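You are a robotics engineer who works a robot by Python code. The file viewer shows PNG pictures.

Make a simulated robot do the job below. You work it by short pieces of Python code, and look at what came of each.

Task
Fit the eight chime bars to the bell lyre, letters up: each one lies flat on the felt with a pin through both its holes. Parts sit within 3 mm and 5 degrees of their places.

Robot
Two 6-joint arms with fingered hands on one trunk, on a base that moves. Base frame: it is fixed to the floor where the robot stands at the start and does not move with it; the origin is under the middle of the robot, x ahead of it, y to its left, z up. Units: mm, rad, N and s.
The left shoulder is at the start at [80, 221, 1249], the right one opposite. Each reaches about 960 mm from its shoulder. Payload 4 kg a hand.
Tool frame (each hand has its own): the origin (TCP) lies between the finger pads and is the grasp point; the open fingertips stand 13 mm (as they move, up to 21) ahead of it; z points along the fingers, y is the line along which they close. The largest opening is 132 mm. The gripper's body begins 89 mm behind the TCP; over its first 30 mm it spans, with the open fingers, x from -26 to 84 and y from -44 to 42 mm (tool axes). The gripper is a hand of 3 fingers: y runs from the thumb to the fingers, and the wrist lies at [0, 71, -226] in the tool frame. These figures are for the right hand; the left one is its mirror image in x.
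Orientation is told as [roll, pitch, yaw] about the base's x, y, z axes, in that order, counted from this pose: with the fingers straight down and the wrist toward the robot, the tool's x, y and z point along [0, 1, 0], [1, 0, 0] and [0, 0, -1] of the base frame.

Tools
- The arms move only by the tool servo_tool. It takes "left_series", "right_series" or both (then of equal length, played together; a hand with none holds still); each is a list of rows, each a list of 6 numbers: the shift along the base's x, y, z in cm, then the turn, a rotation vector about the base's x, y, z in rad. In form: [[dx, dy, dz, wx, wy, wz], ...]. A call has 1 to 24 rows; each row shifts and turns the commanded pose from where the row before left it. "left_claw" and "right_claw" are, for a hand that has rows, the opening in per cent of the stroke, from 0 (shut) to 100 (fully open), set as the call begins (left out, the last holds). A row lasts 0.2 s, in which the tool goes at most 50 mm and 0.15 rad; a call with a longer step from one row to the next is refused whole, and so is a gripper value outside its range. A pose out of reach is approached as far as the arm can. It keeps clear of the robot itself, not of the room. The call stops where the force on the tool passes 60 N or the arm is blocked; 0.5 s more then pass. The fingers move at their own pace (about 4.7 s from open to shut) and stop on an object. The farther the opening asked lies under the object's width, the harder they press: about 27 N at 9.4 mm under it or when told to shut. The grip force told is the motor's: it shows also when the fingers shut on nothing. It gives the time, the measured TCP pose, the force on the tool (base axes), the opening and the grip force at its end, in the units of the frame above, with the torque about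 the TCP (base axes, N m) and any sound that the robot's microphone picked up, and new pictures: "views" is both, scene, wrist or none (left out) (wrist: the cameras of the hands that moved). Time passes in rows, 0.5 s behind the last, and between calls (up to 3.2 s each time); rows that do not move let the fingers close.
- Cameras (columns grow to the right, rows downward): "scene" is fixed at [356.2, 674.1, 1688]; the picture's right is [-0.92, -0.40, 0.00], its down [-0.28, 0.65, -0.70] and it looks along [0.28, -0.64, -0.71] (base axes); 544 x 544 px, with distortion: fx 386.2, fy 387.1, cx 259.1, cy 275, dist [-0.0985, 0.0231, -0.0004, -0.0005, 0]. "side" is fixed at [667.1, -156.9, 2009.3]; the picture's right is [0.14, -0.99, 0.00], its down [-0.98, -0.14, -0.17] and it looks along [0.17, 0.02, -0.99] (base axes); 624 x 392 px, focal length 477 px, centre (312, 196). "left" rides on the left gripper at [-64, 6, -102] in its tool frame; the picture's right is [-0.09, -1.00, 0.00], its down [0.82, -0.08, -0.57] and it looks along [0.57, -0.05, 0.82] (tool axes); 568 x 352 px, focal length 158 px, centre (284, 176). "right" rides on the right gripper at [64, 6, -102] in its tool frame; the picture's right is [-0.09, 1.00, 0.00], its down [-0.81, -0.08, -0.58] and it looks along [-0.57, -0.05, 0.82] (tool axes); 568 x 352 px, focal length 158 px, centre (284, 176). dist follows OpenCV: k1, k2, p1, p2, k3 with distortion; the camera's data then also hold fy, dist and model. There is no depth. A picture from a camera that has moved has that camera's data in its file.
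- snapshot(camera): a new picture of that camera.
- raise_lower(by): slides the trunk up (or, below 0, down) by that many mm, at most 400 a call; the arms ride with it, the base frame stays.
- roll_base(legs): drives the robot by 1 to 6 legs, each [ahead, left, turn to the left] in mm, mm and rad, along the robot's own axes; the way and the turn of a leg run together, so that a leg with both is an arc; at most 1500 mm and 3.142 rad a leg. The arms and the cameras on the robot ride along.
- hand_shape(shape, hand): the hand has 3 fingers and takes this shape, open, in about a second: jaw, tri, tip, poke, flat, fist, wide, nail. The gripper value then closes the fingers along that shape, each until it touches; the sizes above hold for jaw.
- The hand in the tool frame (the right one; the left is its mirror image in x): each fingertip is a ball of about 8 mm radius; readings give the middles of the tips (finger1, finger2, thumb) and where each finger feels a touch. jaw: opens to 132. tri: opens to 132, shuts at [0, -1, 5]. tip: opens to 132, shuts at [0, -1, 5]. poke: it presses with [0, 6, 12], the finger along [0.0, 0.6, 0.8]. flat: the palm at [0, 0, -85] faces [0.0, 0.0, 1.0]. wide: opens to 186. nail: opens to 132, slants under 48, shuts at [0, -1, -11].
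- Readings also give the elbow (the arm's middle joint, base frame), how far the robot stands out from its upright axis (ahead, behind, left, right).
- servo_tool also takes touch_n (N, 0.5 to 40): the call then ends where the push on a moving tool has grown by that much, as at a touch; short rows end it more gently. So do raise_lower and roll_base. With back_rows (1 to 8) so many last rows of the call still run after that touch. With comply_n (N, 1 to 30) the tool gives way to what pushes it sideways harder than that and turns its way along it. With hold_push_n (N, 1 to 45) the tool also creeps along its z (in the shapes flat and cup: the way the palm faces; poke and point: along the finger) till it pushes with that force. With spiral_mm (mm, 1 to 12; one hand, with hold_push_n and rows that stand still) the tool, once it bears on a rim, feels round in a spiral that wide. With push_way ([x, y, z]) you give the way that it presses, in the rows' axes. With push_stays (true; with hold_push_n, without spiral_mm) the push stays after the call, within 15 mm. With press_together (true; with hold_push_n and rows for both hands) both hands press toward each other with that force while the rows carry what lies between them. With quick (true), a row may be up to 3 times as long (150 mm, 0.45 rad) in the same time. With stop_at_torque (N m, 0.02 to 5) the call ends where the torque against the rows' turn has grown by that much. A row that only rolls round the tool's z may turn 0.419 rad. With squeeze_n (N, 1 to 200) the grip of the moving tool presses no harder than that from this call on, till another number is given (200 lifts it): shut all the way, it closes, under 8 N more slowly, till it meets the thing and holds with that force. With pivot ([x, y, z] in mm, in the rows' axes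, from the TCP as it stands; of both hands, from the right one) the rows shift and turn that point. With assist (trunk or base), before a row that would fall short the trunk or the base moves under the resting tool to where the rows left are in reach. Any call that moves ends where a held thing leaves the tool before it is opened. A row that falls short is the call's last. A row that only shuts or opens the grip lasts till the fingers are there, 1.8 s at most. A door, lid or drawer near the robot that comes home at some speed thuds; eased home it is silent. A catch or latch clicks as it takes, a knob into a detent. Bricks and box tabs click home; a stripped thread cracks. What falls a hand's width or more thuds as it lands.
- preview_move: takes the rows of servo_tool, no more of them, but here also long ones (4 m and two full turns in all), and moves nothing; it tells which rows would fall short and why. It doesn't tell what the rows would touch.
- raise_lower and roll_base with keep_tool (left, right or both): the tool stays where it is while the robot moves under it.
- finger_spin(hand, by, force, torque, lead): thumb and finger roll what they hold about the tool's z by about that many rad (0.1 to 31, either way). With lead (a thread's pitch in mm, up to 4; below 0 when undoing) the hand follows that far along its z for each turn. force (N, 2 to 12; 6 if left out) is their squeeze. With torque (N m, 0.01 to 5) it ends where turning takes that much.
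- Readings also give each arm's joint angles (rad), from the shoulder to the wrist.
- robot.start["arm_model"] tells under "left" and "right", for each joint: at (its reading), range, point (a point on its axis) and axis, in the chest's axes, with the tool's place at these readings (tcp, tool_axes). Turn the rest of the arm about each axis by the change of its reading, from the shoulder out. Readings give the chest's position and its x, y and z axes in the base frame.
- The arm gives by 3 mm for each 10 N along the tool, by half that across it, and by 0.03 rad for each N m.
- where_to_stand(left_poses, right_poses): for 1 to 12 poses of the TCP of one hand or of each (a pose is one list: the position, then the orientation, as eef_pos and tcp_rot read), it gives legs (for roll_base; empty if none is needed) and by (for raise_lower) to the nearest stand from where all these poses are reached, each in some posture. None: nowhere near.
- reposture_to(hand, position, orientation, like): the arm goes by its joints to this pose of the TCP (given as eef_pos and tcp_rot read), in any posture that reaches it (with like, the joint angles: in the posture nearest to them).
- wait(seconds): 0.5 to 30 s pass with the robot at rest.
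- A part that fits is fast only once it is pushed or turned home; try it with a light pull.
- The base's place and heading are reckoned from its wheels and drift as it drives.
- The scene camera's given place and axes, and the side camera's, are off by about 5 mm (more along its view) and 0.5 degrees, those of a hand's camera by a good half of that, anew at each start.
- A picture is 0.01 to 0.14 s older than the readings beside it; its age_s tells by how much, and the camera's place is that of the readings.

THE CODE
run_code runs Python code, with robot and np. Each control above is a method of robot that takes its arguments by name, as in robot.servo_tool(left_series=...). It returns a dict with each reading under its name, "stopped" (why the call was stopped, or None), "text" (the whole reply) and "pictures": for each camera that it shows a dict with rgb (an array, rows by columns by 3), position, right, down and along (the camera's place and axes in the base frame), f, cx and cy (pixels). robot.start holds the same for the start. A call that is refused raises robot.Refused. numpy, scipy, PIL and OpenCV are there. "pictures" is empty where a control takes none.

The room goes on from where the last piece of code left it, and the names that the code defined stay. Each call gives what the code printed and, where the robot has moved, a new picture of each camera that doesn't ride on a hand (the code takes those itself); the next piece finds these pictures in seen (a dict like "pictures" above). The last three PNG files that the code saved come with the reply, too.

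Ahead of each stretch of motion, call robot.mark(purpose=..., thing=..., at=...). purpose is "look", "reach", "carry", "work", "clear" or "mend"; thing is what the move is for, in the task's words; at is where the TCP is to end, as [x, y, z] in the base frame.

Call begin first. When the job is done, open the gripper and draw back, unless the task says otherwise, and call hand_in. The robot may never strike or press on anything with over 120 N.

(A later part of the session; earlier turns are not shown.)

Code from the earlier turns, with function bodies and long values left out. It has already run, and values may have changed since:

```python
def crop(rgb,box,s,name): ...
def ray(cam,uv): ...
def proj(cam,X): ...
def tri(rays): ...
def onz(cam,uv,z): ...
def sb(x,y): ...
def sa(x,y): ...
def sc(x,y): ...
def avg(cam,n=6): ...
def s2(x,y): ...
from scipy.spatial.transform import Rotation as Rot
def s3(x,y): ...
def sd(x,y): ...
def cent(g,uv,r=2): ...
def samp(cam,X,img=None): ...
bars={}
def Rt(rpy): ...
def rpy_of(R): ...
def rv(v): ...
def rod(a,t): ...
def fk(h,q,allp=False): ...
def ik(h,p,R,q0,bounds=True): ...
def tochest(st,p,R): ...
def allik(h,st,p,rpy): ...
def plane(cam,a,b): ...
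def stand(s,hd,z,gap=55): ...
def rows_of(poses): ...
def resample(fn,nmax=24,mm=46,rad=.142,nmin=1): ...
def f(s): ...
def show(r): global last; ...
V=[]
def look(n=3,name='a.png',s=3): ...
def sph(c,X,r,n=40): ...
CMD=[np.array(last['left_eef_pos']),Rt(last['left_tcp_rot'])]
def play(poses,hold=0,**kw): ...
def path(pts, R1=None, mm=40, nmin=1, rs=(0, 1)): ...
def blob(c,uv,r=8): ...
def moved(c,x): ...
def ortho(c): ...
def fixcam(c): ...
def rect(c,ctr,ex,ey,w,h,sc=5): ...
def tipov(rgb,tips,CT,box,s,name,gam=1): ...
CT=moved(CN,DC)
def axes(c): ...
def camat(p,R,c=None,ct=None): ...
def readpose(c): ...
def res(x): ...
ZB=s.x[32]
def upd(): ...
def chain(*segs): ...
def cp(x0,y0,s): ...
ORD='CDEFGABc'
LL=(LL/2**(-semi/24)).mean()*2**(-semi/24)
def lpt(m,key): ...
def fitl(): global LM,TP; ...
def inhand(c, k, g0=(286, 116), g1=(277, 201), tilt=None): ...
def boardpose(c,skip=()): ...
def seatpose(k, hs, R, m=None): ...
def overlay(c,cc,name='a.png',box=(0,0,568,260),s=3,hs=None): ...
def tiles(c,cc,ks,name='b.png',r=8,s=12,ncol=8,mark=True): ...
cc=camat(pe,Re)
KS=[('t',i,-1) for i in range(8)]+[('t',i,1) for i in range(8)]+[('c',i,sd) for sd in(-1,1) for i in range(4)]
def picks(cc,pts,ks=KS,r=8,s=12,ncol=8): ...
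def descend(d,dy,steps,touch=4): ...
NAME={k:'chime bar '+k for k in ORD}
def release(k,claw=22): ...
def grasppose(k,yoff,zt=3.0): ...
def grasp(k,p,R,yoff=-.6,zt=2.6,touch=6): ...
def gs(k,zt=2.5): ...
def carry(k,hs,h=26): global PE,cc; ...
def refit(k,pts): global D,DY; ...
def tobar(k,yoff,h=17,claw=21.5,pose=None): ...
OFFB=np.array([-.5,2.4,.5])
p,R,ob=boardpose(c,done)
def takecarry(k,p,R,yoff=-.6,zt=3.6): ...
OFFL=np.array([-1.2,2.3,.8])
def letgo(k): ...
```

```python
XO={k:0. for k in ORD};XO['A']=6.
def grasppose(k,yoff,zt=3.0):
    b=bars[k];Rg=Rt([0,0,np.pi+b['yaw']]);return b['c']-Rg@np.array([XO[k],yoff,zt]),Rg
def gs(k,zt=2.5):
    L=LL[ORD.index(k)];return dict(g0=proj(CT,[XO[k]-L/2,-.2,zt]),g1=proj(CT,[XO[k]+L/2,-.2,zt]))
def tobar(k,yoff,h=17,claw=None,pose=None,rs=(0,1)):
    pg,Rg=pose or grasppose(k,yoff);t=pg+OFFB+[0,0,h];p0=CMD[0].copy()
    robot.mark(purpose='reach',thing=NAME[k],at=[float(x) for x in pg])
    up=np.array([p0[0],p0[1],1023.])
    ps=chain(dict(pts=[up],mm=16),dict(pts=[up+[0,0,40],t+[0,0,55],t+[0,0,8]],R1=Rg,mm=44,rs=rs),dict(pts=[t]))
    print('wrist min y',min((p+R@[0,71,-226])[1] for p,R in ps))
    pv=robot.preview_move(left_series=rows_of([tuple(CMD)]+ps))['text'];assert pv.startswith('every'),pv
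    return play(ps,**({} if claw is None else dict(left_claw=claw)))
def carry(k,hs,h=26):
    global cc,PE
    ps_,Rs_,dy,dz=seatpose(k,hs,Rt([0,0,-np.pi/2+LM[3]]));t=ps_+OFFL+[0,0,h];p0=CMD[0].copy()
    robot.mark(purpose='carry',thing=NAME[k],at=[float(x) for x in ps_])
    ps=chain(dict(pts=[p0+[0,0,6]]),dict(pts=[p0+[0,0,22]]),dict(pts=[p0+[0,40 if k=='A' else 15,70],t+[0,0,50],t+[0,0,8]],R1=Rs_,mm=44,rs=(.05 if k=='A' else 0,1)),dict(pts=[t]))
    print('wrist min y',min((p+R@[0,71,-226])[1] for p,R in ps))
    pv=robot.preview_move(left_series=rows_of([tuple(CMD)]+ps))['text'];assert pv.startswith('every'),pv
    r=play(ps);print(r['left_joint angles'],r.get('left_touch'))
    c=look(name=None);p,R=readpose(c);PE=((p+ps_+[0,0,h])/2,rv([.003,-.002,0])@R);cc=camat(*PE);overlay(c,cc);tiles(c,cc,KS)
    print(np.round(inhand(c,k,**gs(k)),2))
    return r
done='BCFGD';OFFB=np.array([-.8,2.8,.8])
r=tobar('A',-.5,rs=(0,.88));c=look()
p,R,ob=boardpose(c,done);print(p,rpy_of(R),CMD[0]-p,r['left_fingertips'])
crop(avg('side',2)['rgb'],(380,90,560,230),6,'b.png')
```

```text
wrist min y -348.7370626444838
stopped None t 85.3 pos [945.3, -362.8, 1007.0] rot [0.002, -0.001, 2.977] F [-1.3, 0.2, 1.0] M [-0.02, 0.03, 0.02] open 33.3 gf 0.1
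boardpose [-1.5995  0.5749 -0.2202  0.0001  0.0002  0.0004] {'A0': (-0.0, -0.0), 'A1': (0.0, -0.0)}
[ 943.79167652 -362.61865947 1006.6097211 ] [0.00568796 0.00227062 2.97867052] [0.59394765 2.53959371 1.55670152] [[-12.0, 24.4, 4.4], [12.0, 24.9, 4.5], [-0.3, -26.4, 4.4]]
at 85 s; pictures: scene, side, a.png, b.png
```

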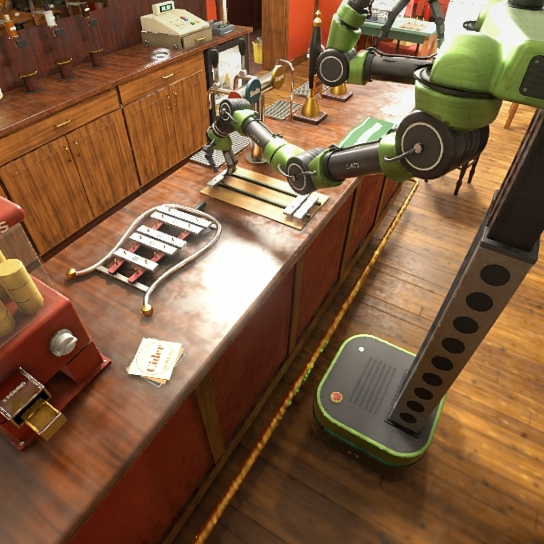

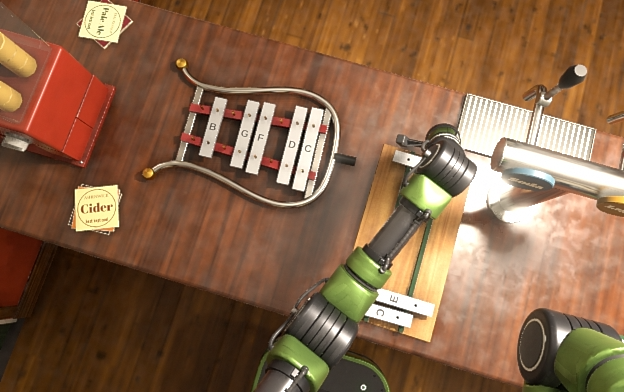

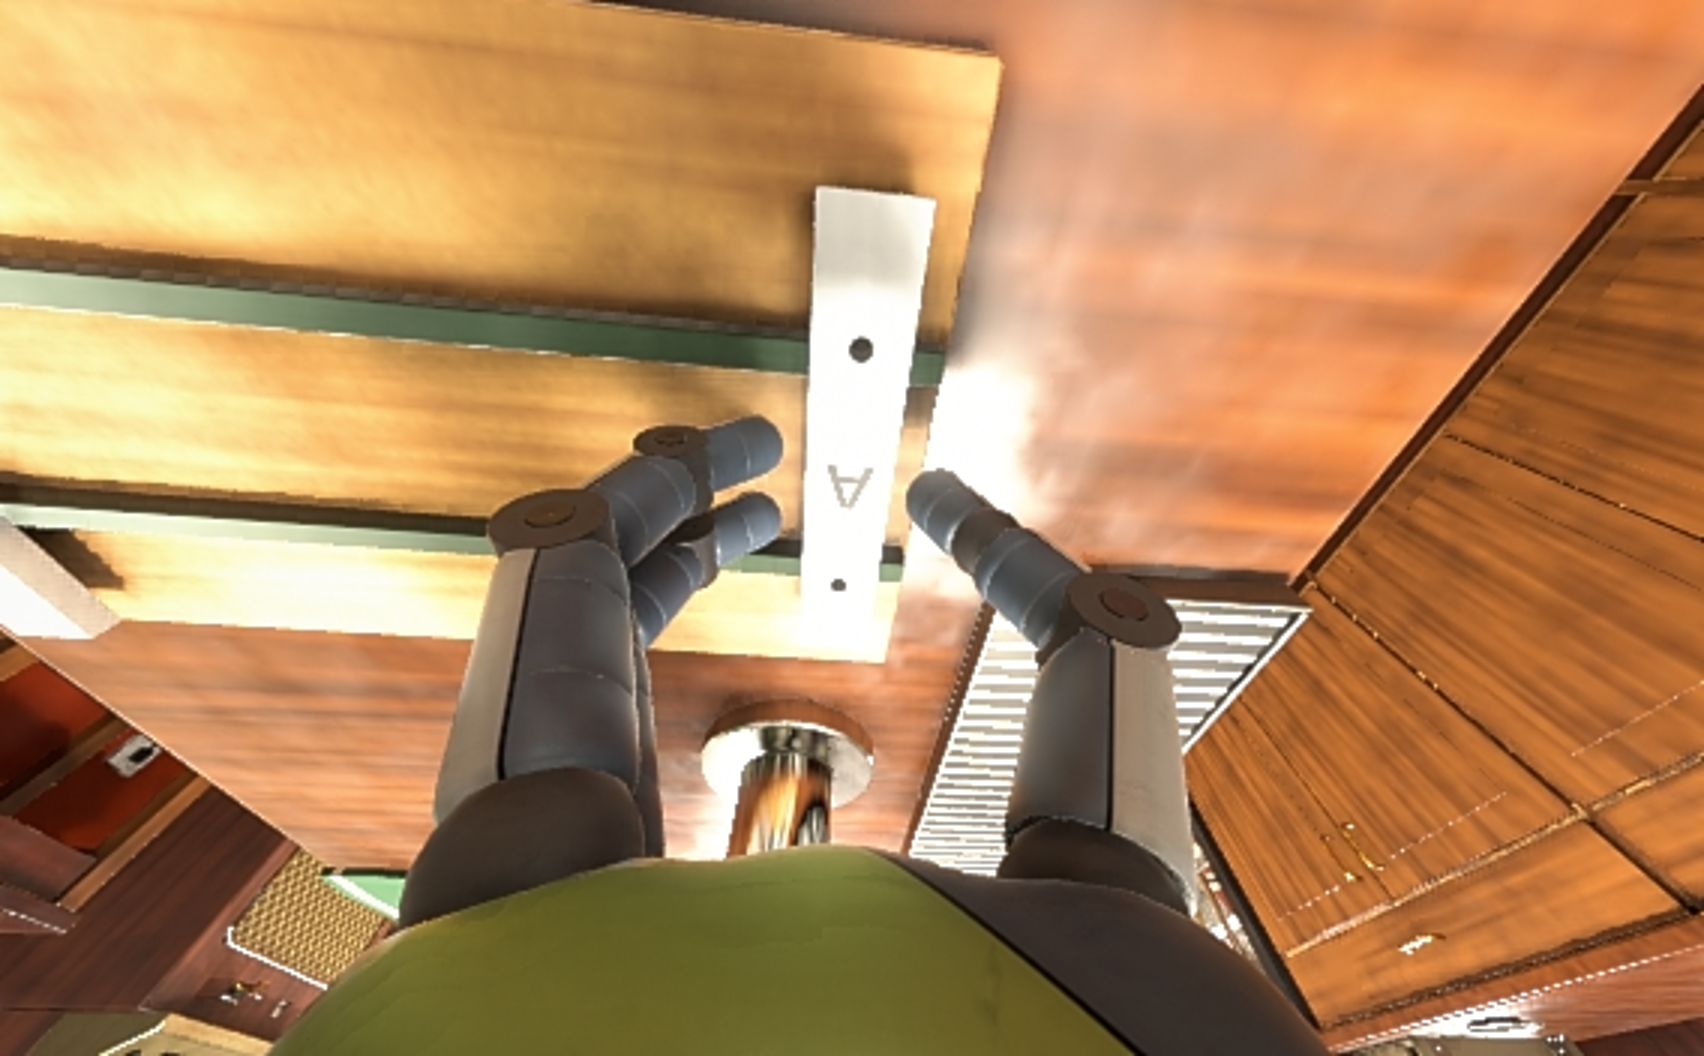

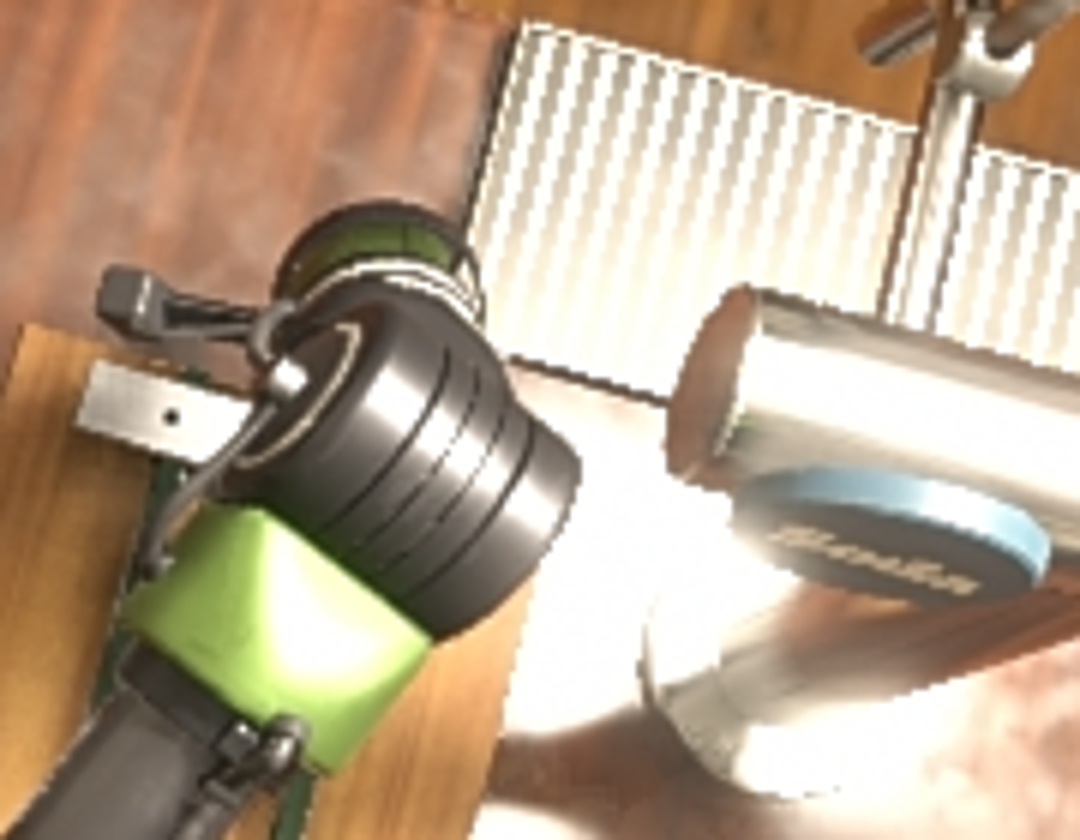

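```python
takecarry('A',p,R,-.4,3.5)
```

```text
corr [  1.49  -0.28 -15.74] 0.0025
stopped None t 86.9 pos [946.9, -362.8, 991.0] rot [0.0, -0.001, 2.977] F [-0.5, -0.3, -0.1] M [-0.01, 0.02, 0.01] open 33.3 gf 0.0
stopped None t 88.2 pos [946.7, -362.8, 990.8] rot [0.0, -0.001, 2.977] F [0.2, 0.5, -0.3] M [0.0, 0.02, -0.01] open 24.4 gf 23.7
[[-12.8, 19.1, 4.8], [11.9, 19.7, 5.4], [-0.5, -17.8, 2.8]] [[-11.9, 12.6, 5.2], [12.4, 13.0, 4.8], [-1.4, -11.8, 3.4]]
[[-33.21   0.01   2.12]
 [ 47.35   0.26   2.12]]
wrist min y -349.1883287719894
stopped None t 92.5 pos [953.4, 74.6, 1018.2] rot [-0.004, -0.002, -1.666] F [0.6, -0.7, -1.3] M [0.03, 0.02, 0.02] open 24.3 gf 24.0
[0.195, 0.826, 0.0, 1.07, -0.698, -1.733, -1.885] [[-12.3, 12.7, 4.7], [12.4, 13.2, 4.3], [0.0, -12.9, 2.2]]
[[-32.85   0.18   2.48]
 [ 47.71   0.56   2.48]]
at 92 s; pictures: scene, side, c.png, a.png, b.png
```

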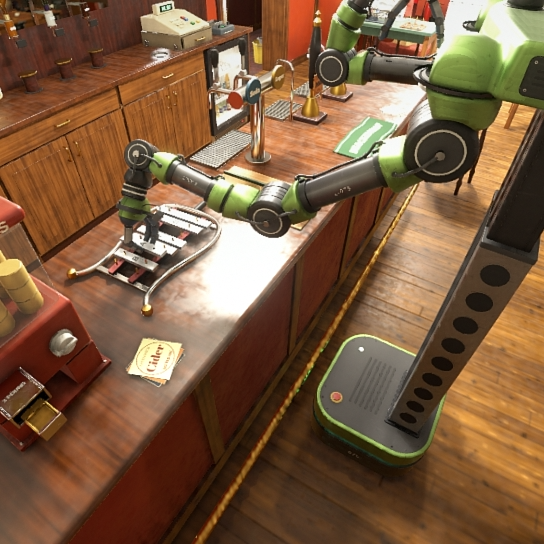

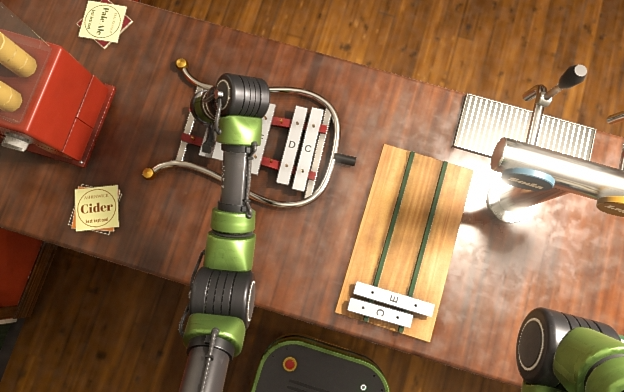

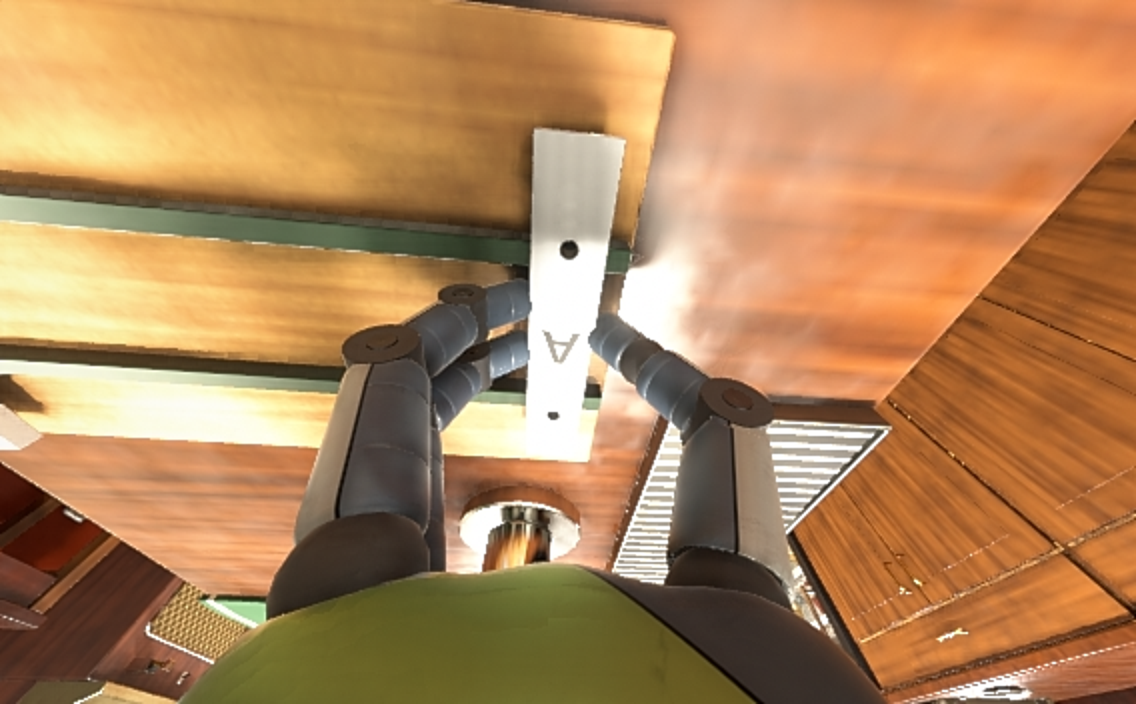

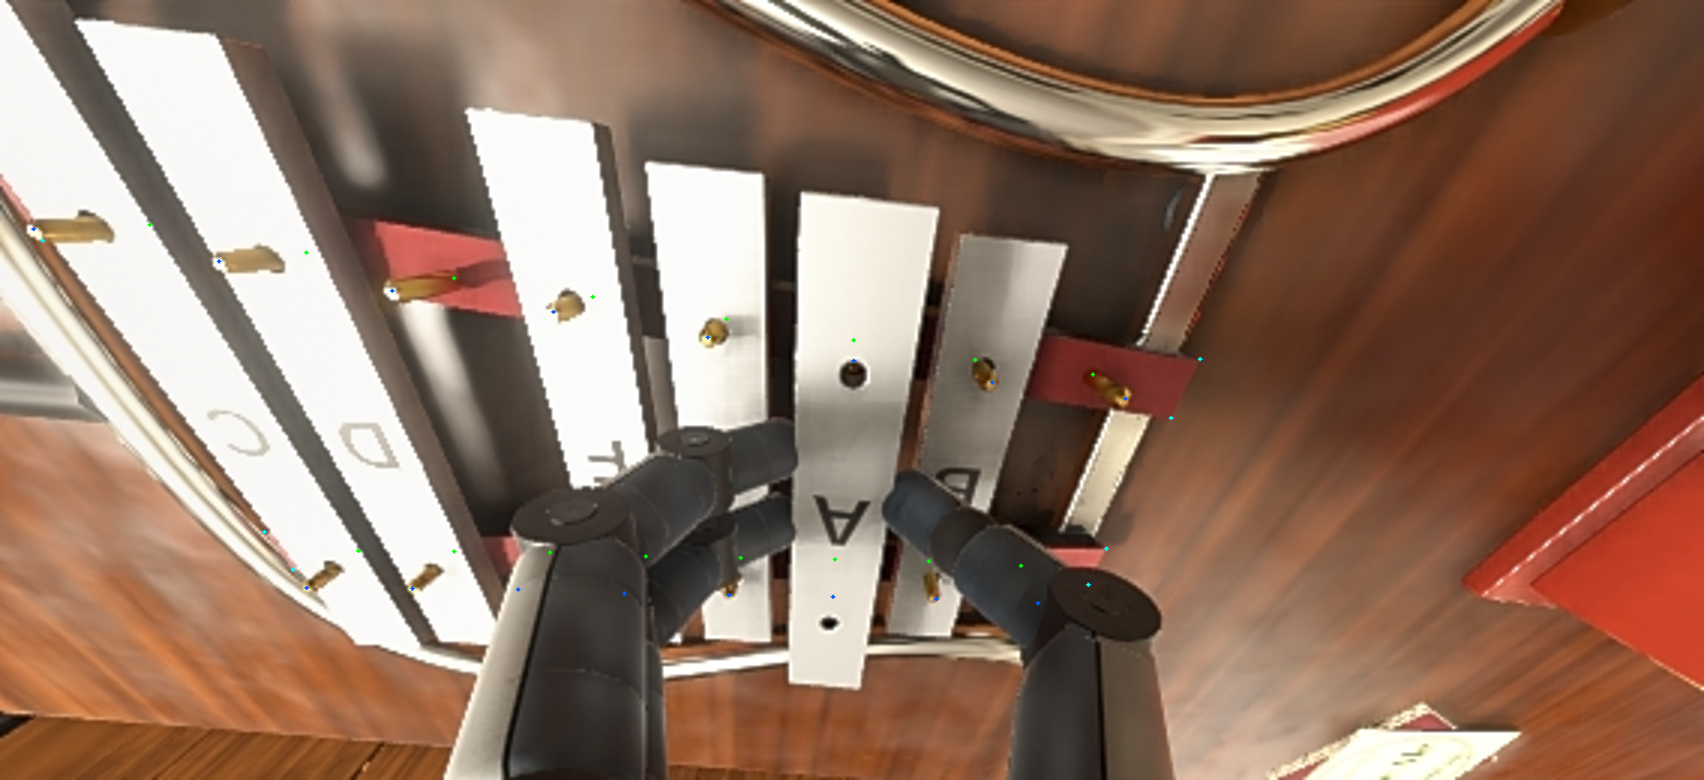

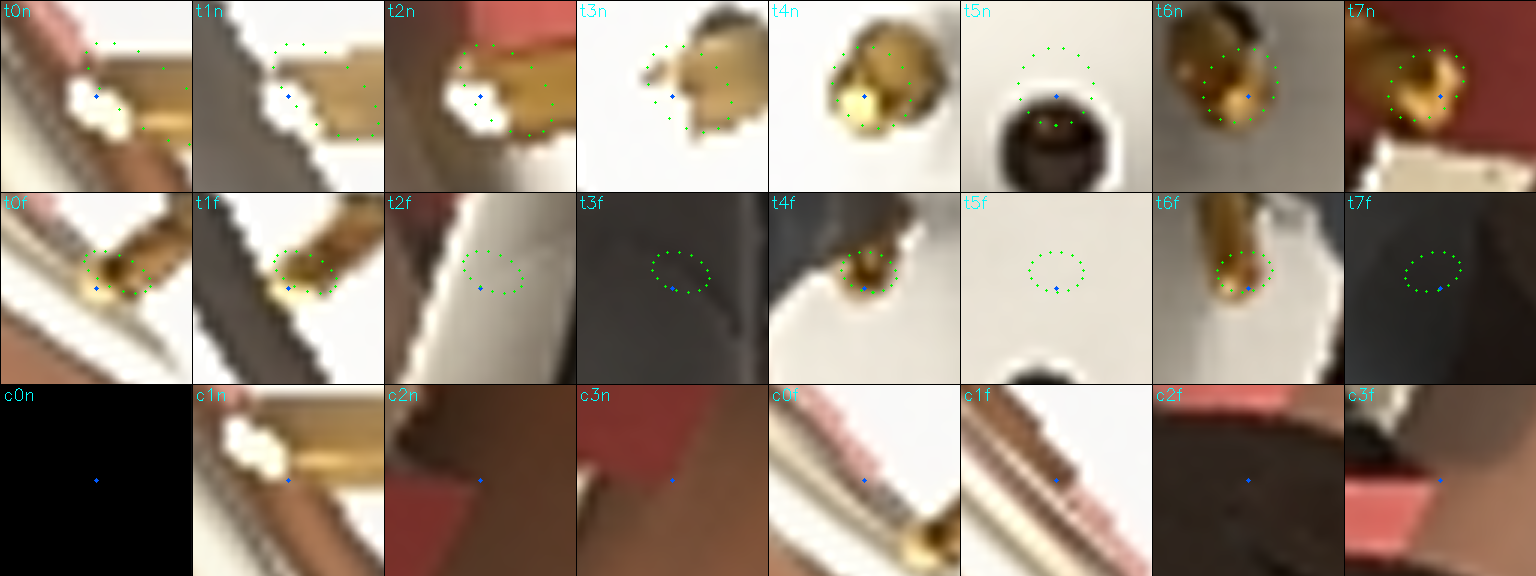

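```python
refit('A',[(99,108),(287,107),(477,107),(859,104),(1242,103),(1433,103),(96,291),(287,290),(861,289),(1236,288),(474,487),(665,487),(1437,480)])
if np.abs(D[:2]).max()<2 and abs(DY)<.015:
    r=descend(D+[.3,-.2,12.],DY,[.7,1.3,2,2,2,2,2,2],3.5);c=look();print(r['left_touch'])
```

```text
4 [ 0.183   0.0652 -0.4297  0.003  -0.0009  0.0002]
5 [-0.0709 -0.1533 -0.5707  0.0039 -0.0011  0.0001]
10 [-0.4508  0.6913 -0.0505  0.0029 -0.0075  0.0003]
14 [-0.2347 -0.3409 -0.039   0.0036 -0.0003 -0.    ]
18 [-0.1596 -0.302   0.4229  0.0041 -0.0014 -0.0003]
25 [ 0.5839 -0.3683  0.4186  0.002  -0.0053  0.0008]
30 [ 0.1867  0.5399  0.2085  0.0024 -0.0037 -0.0002]
cost 27.02245830857579 264 [ 956.273   20.485  981.851   -0.092   36.015   20.789 -156.119   64.163 -156.084   46.122  155.711   44.091  155.769   25.9  ]
{('t', 0, -1): (-0.1, -0.1), ('t', 1, -1): (0.0, -0.0), ('t', 2, -1): (0.0, -0.1), ('t', 4, -1): (-0.0, 0.0), ('t', 6, -1): (-0.1, 0.0), ('t', 7, -1): (-0.1, -0.0), ('t', 0, 1): (0.1, -0.0), ('t', 1, 1): (0.1, 0.1), ('t', 4, 1): (-0.0, 0.2), ('t', 6, 1): (0.6, 0.2), ('c', 2, -1): (-0.1, -0.1), ('c', 3, -1): (0.1, -0.1), ('c', 3, 1): (-0.2, 0.2)}
[ 952.99477223   75.25099572 1018.3105885 ] [-0.00068573 -0.00032401 -1.66638039] off [0.1 2.2 1. ] corr [  0.89   0.04 -24.98] 0.008176364805700456 -0.05511208036212098
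stopped None t 94.4 pos [954.6, 75.2, 1004.7] rot [-0.005, -0.006, -1.658] F [-0.3, 0.1, -1.1] M [0.0, 0.03, -0.01] open 24.3 gf 23.7
[[-12.2, 13.4, 5.5], [11.3, 13.0, 4.4], [-0.1, -12.9, 3.5]]
at 94 s; pictures: scene, side, b.png, a.png
```

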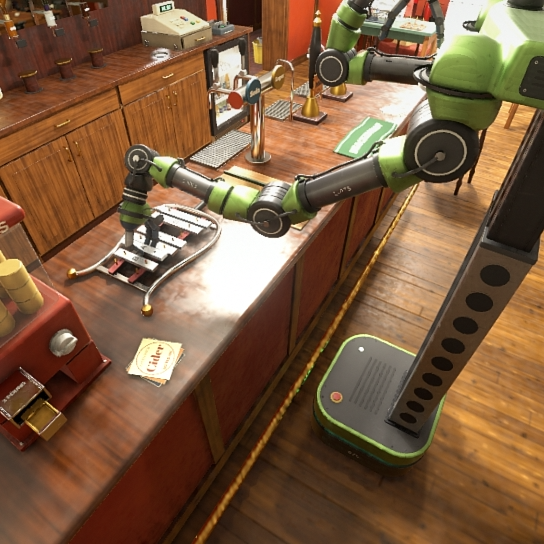

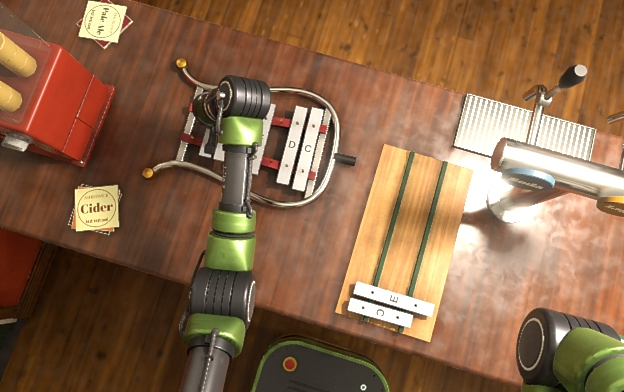

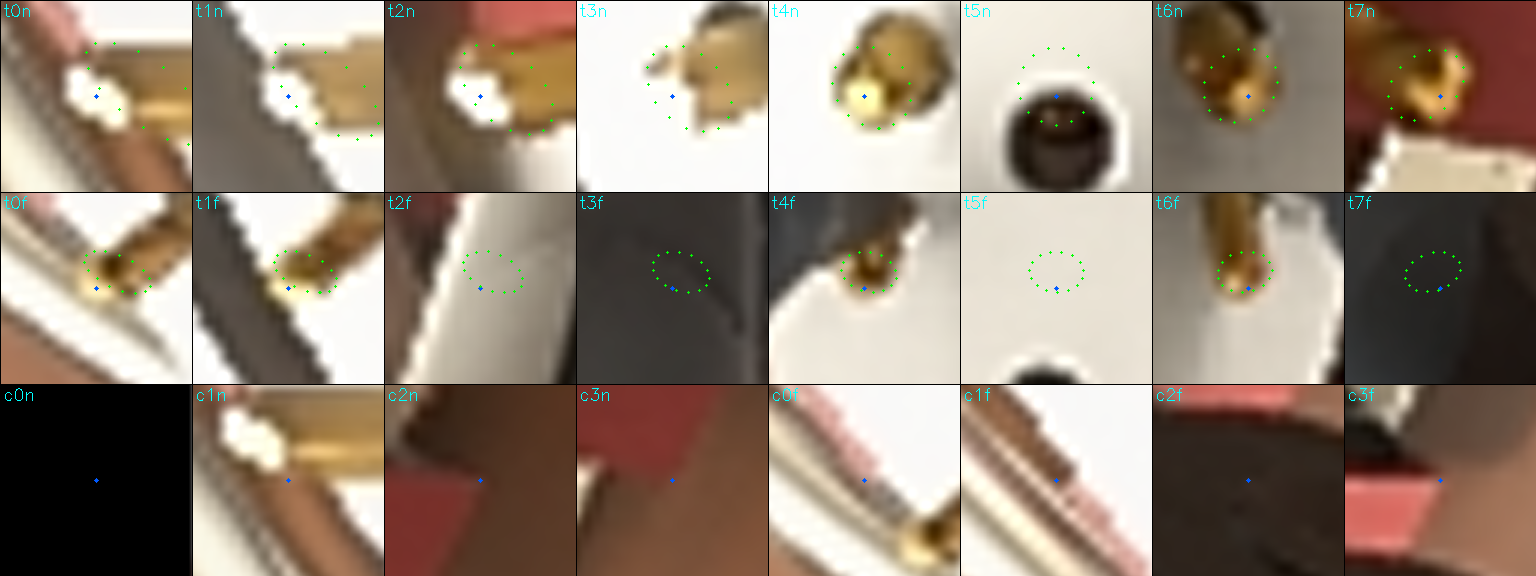

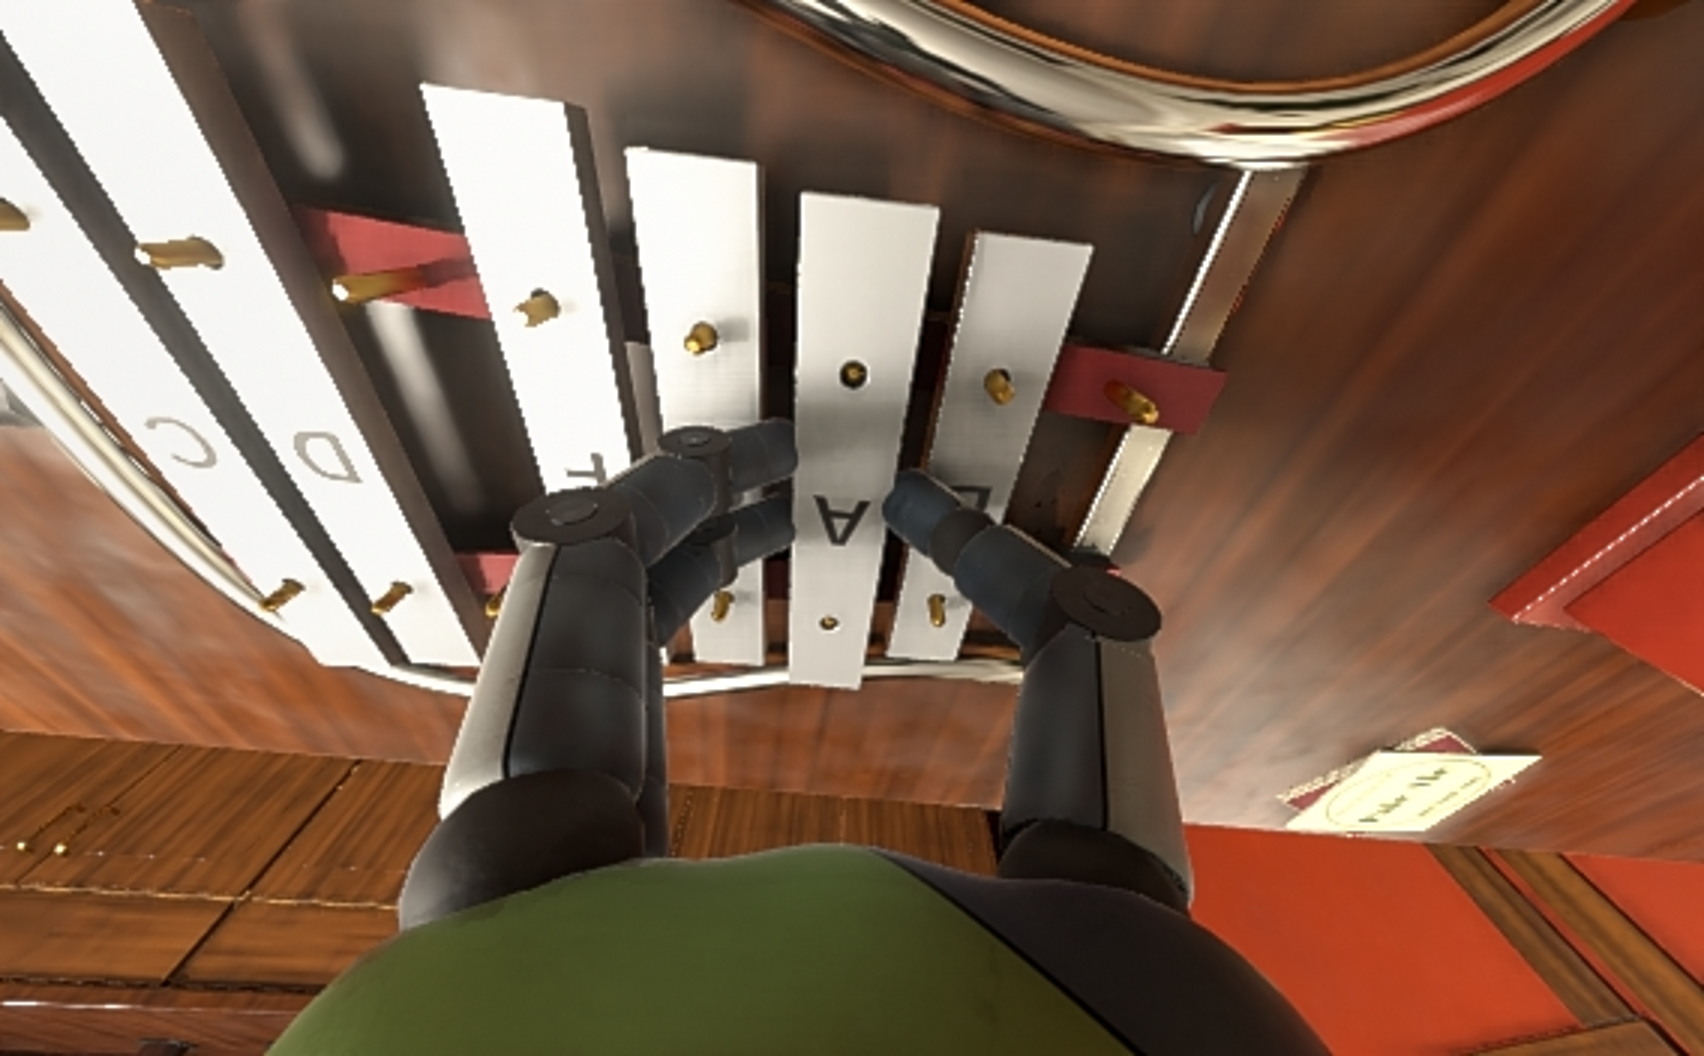

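```python
letgo('A');done='BCFGDA'
E,cb=bars['E'],bars['c'];print(E['c'],cb['c'],(cb['c']-E['c'])@E['n'],(cb['c']-E['c'])@E['d'],E['yaw'],cb['yaw'])
p,R,ob=boardpose(V[3],'B');c3=camat(p,R,V[3])
for q in [(740,322),(760,570),(352,275),(480,550)]:
    X=onz(c3,s3(*q),ZB-9);print('strip',((X-E['c'])@E['n']).round(1),((X-E['c'])@E['d']).round(1))
```

```text
stopped None t 96.4 pos [956.0, 74.8, 1007.0] rot [-0.005, -0.006, -1.658] F [-0.6, 1.5, 0.6] M [0.01, 0.01, -0.01] open 34.1 gf 0.1
None
[ 649.15219048 -330.45498941  987.36642262] [ 617.52396568 -305.22287806  987.36642262] -35.10124699599952 20.122288793694807 -0.1528521001374317 -0.1319942689877872
boardpose [ 0.0966 -0.4268 -0.0417 -0.0016  0.0007  0.0016] {'A1': (-0.0, -0.0), 'D1': (0.0, -0.0), 'G0': (0.0, -0.0), 'G1': (0.0, -0.0), 'F0': (0.0, -0.0), 'C0': (-0.1, 0.0), 'C1': (-0.2, 0.1), 'E0': (0.1, 0.1), 'c0': (-0.0, -0.1)}
strip 24.7 43.2
strip 27.3 -30.6
strip -58.4 45.5
strip -58.3 -29.9
at 96 s; pictures: scene, side, a.png
```

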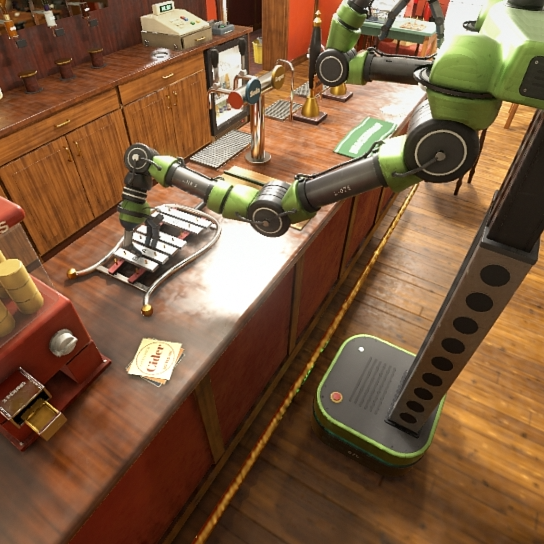

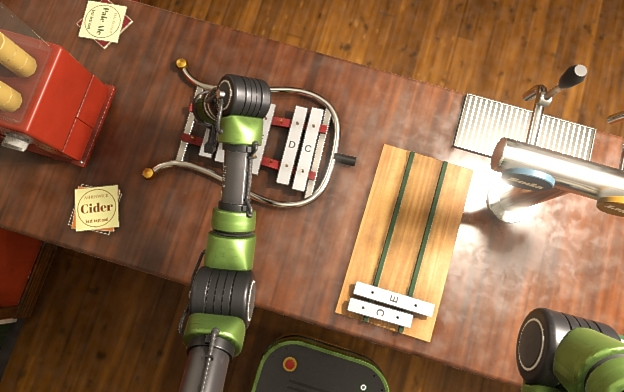

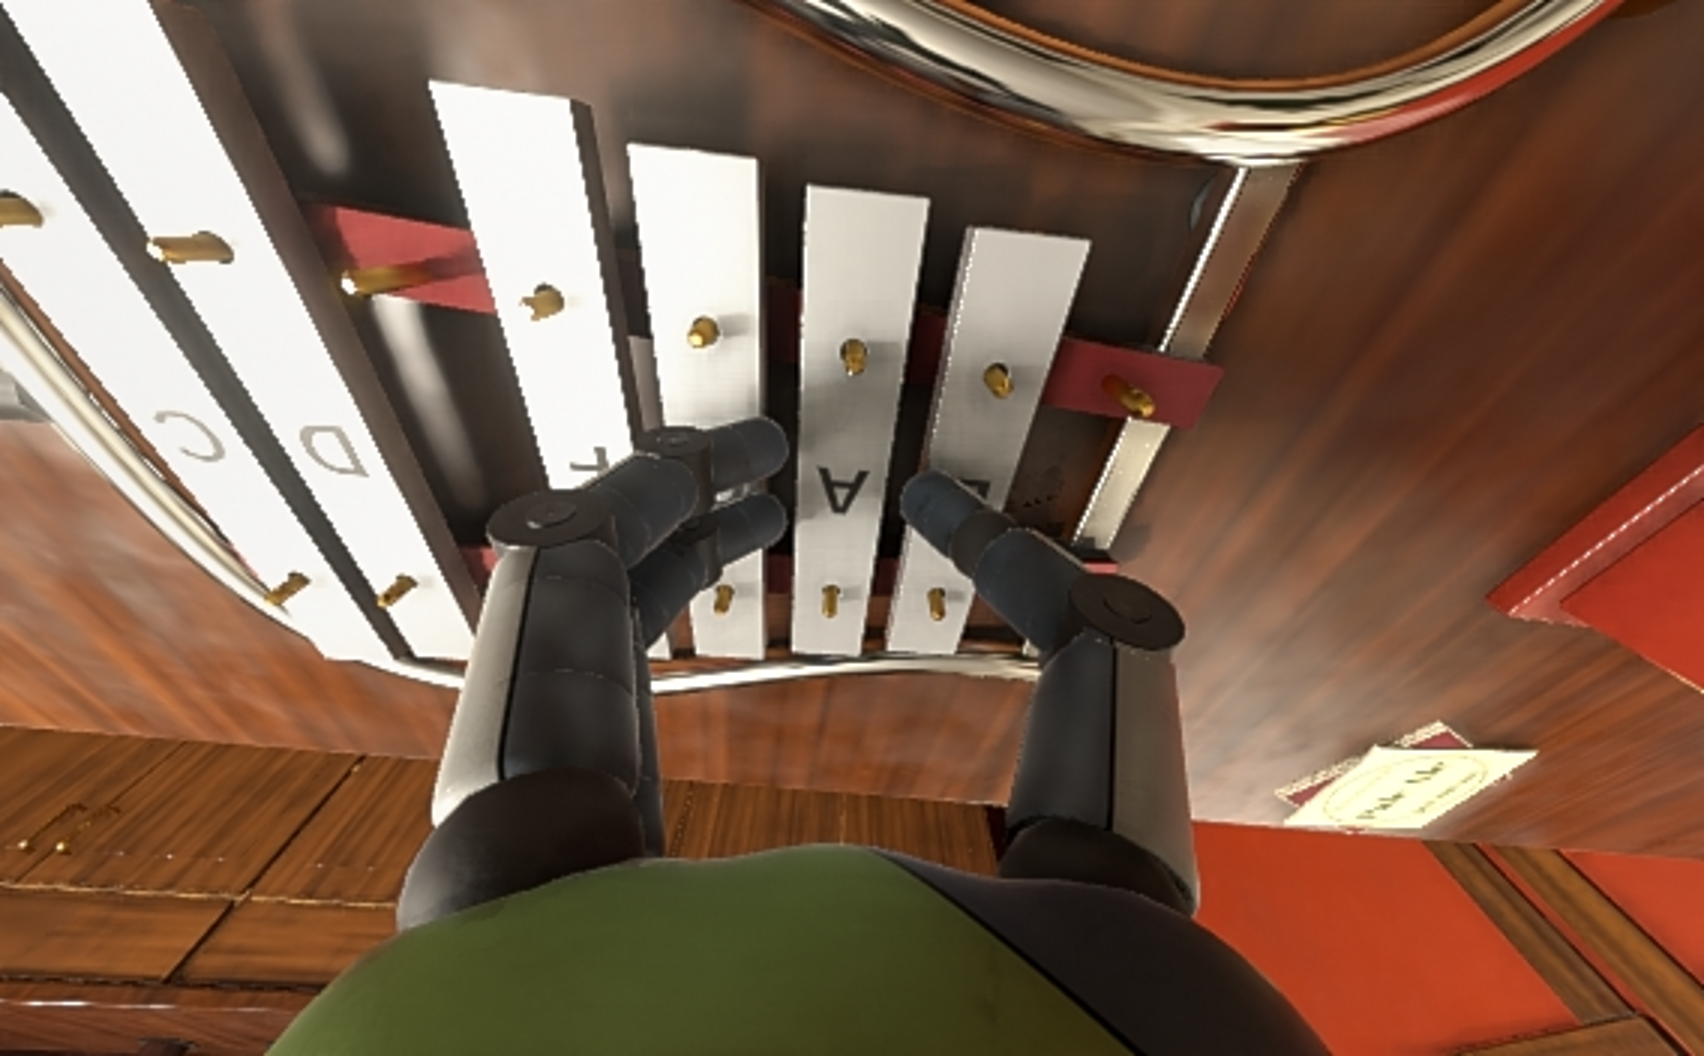

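```python
OFFB=np.array([-3.,2.4,1.4])
r=tobar('E',6.8,h=20);c=look()
p,R,ob=boardpose(c,done);print(p,rpy_of(R),CMD[0]-p,r['left_fingertips'],R.T@(bars['E']['c']-p))
```

```text
wrist min y -319.8445300930939
stopped None t 101.1 pos [652.2, -329.6, 1012.5] rot [-0.006, -0.002, 2.985] F [0.0, -0.1, -0.2] M [0.02, 0.02, 0.01] open 35.0 gf 0.1
boardpose [ 0.4129 -0.0018 -0.2897 -0.0002  0.0002 -0.0008] {'E0': (0.1, -0.1), 'E1': (-0.1, 0.0), 'c0': (-0.0, 0.1)}
[ 653.18569902 -329.21643525 1010.86356044] [-0.00243593  0.00197677  2.98372484] [-0.3127908   0.1260942   0.90286218] [[-11.8, 25.2, 5.3], [11.7, 25.2, 4.8], [-0.7, -26.1, 3.6]] [ 1.91448538  3.8350752  23.48500878]
at 101 s; pictures: scene, side, a.png
```

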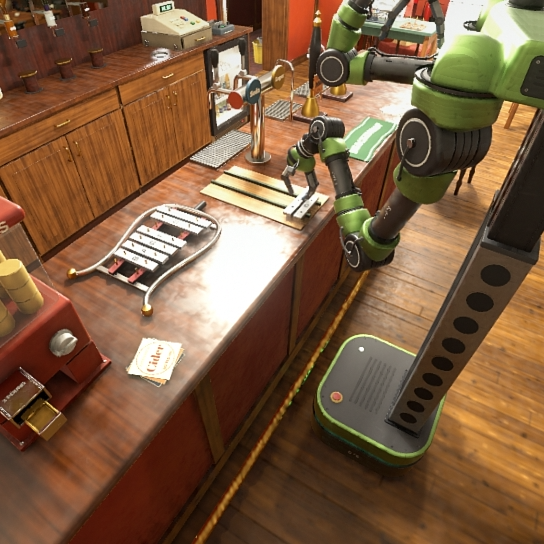

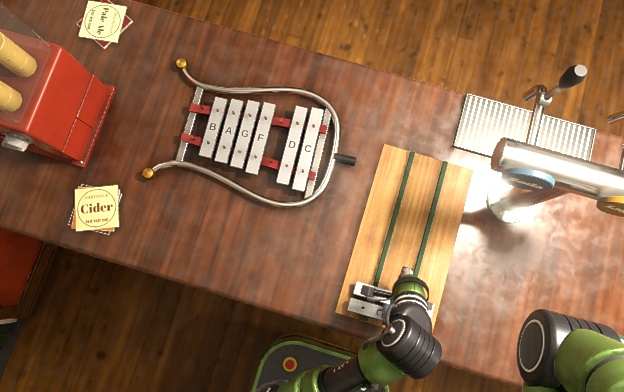

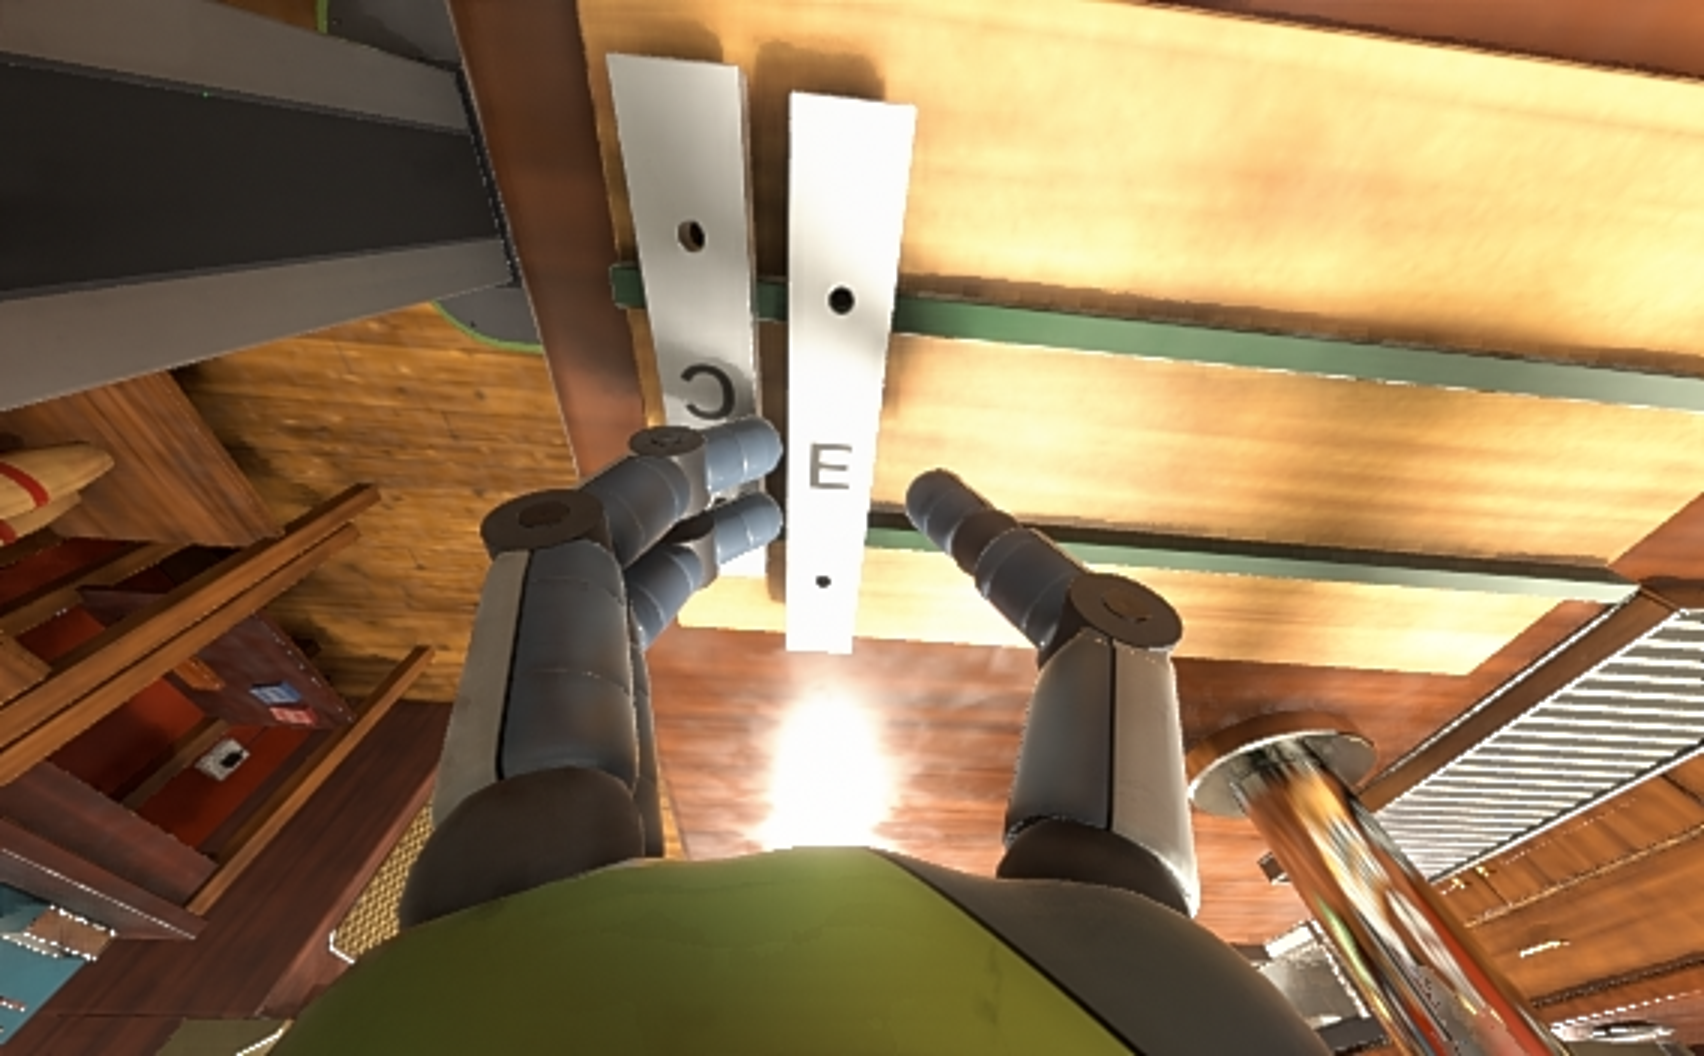

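```python
pg,Rg=grasppose('E',7.7,12.8);d=pg-p;dy=Rot.from_matrix(Rg@R.T).as_rotvec()[2];print(d,dy)
r=descend(d,dy,[2.5,2.5,2,1.2,1,1,1],2.);c=look();print(r.get('left_touch'),r['left_fingertips'])
p,R,ob=boardpose(c,done);print(p,rpy_of(R),R.T@(bars['E']['c']-p))
```

```text
[  3.57671596  -2.41093764 -10.69713782] 0.0050133015798069815
stopped stopped in row 7 (left hand): the force on the tool changed by as much as was asked; the commanded pose now lies on the row's line, as far along as the tool got t 103.5 pos [656.9, -332.2, 1001.4] rot [-0.004, -0.004, 2.993] F [-0.9, 0.5, 0.6] M [0.06, 0.07, 0.02] open 35.1 gf 0.1
[[-10.7, 22.0, 11.1], [11.5, 22.5, 11.7], None] [[-12.0, 25.5, 4.5], [11.7, 25.2, 4.8], [-0.7, -26.1, 3.6]]
boardpose [ 0.2067 -0.7899 -0.9327 -0.0006  0.0003 -0.0018] {'E0': (0.2, -0.3), 'E1': (-0.2, -0.0), 'c0': (-0.0, 0.2)}
[ 657.15224554 -333.46243564 1000.18626593] [-0.00142394  0.00034827  2.99090963] [-1.75419998  8.36532708 12.81944155]
at 104 s; pictures: scene, side, a.png
```

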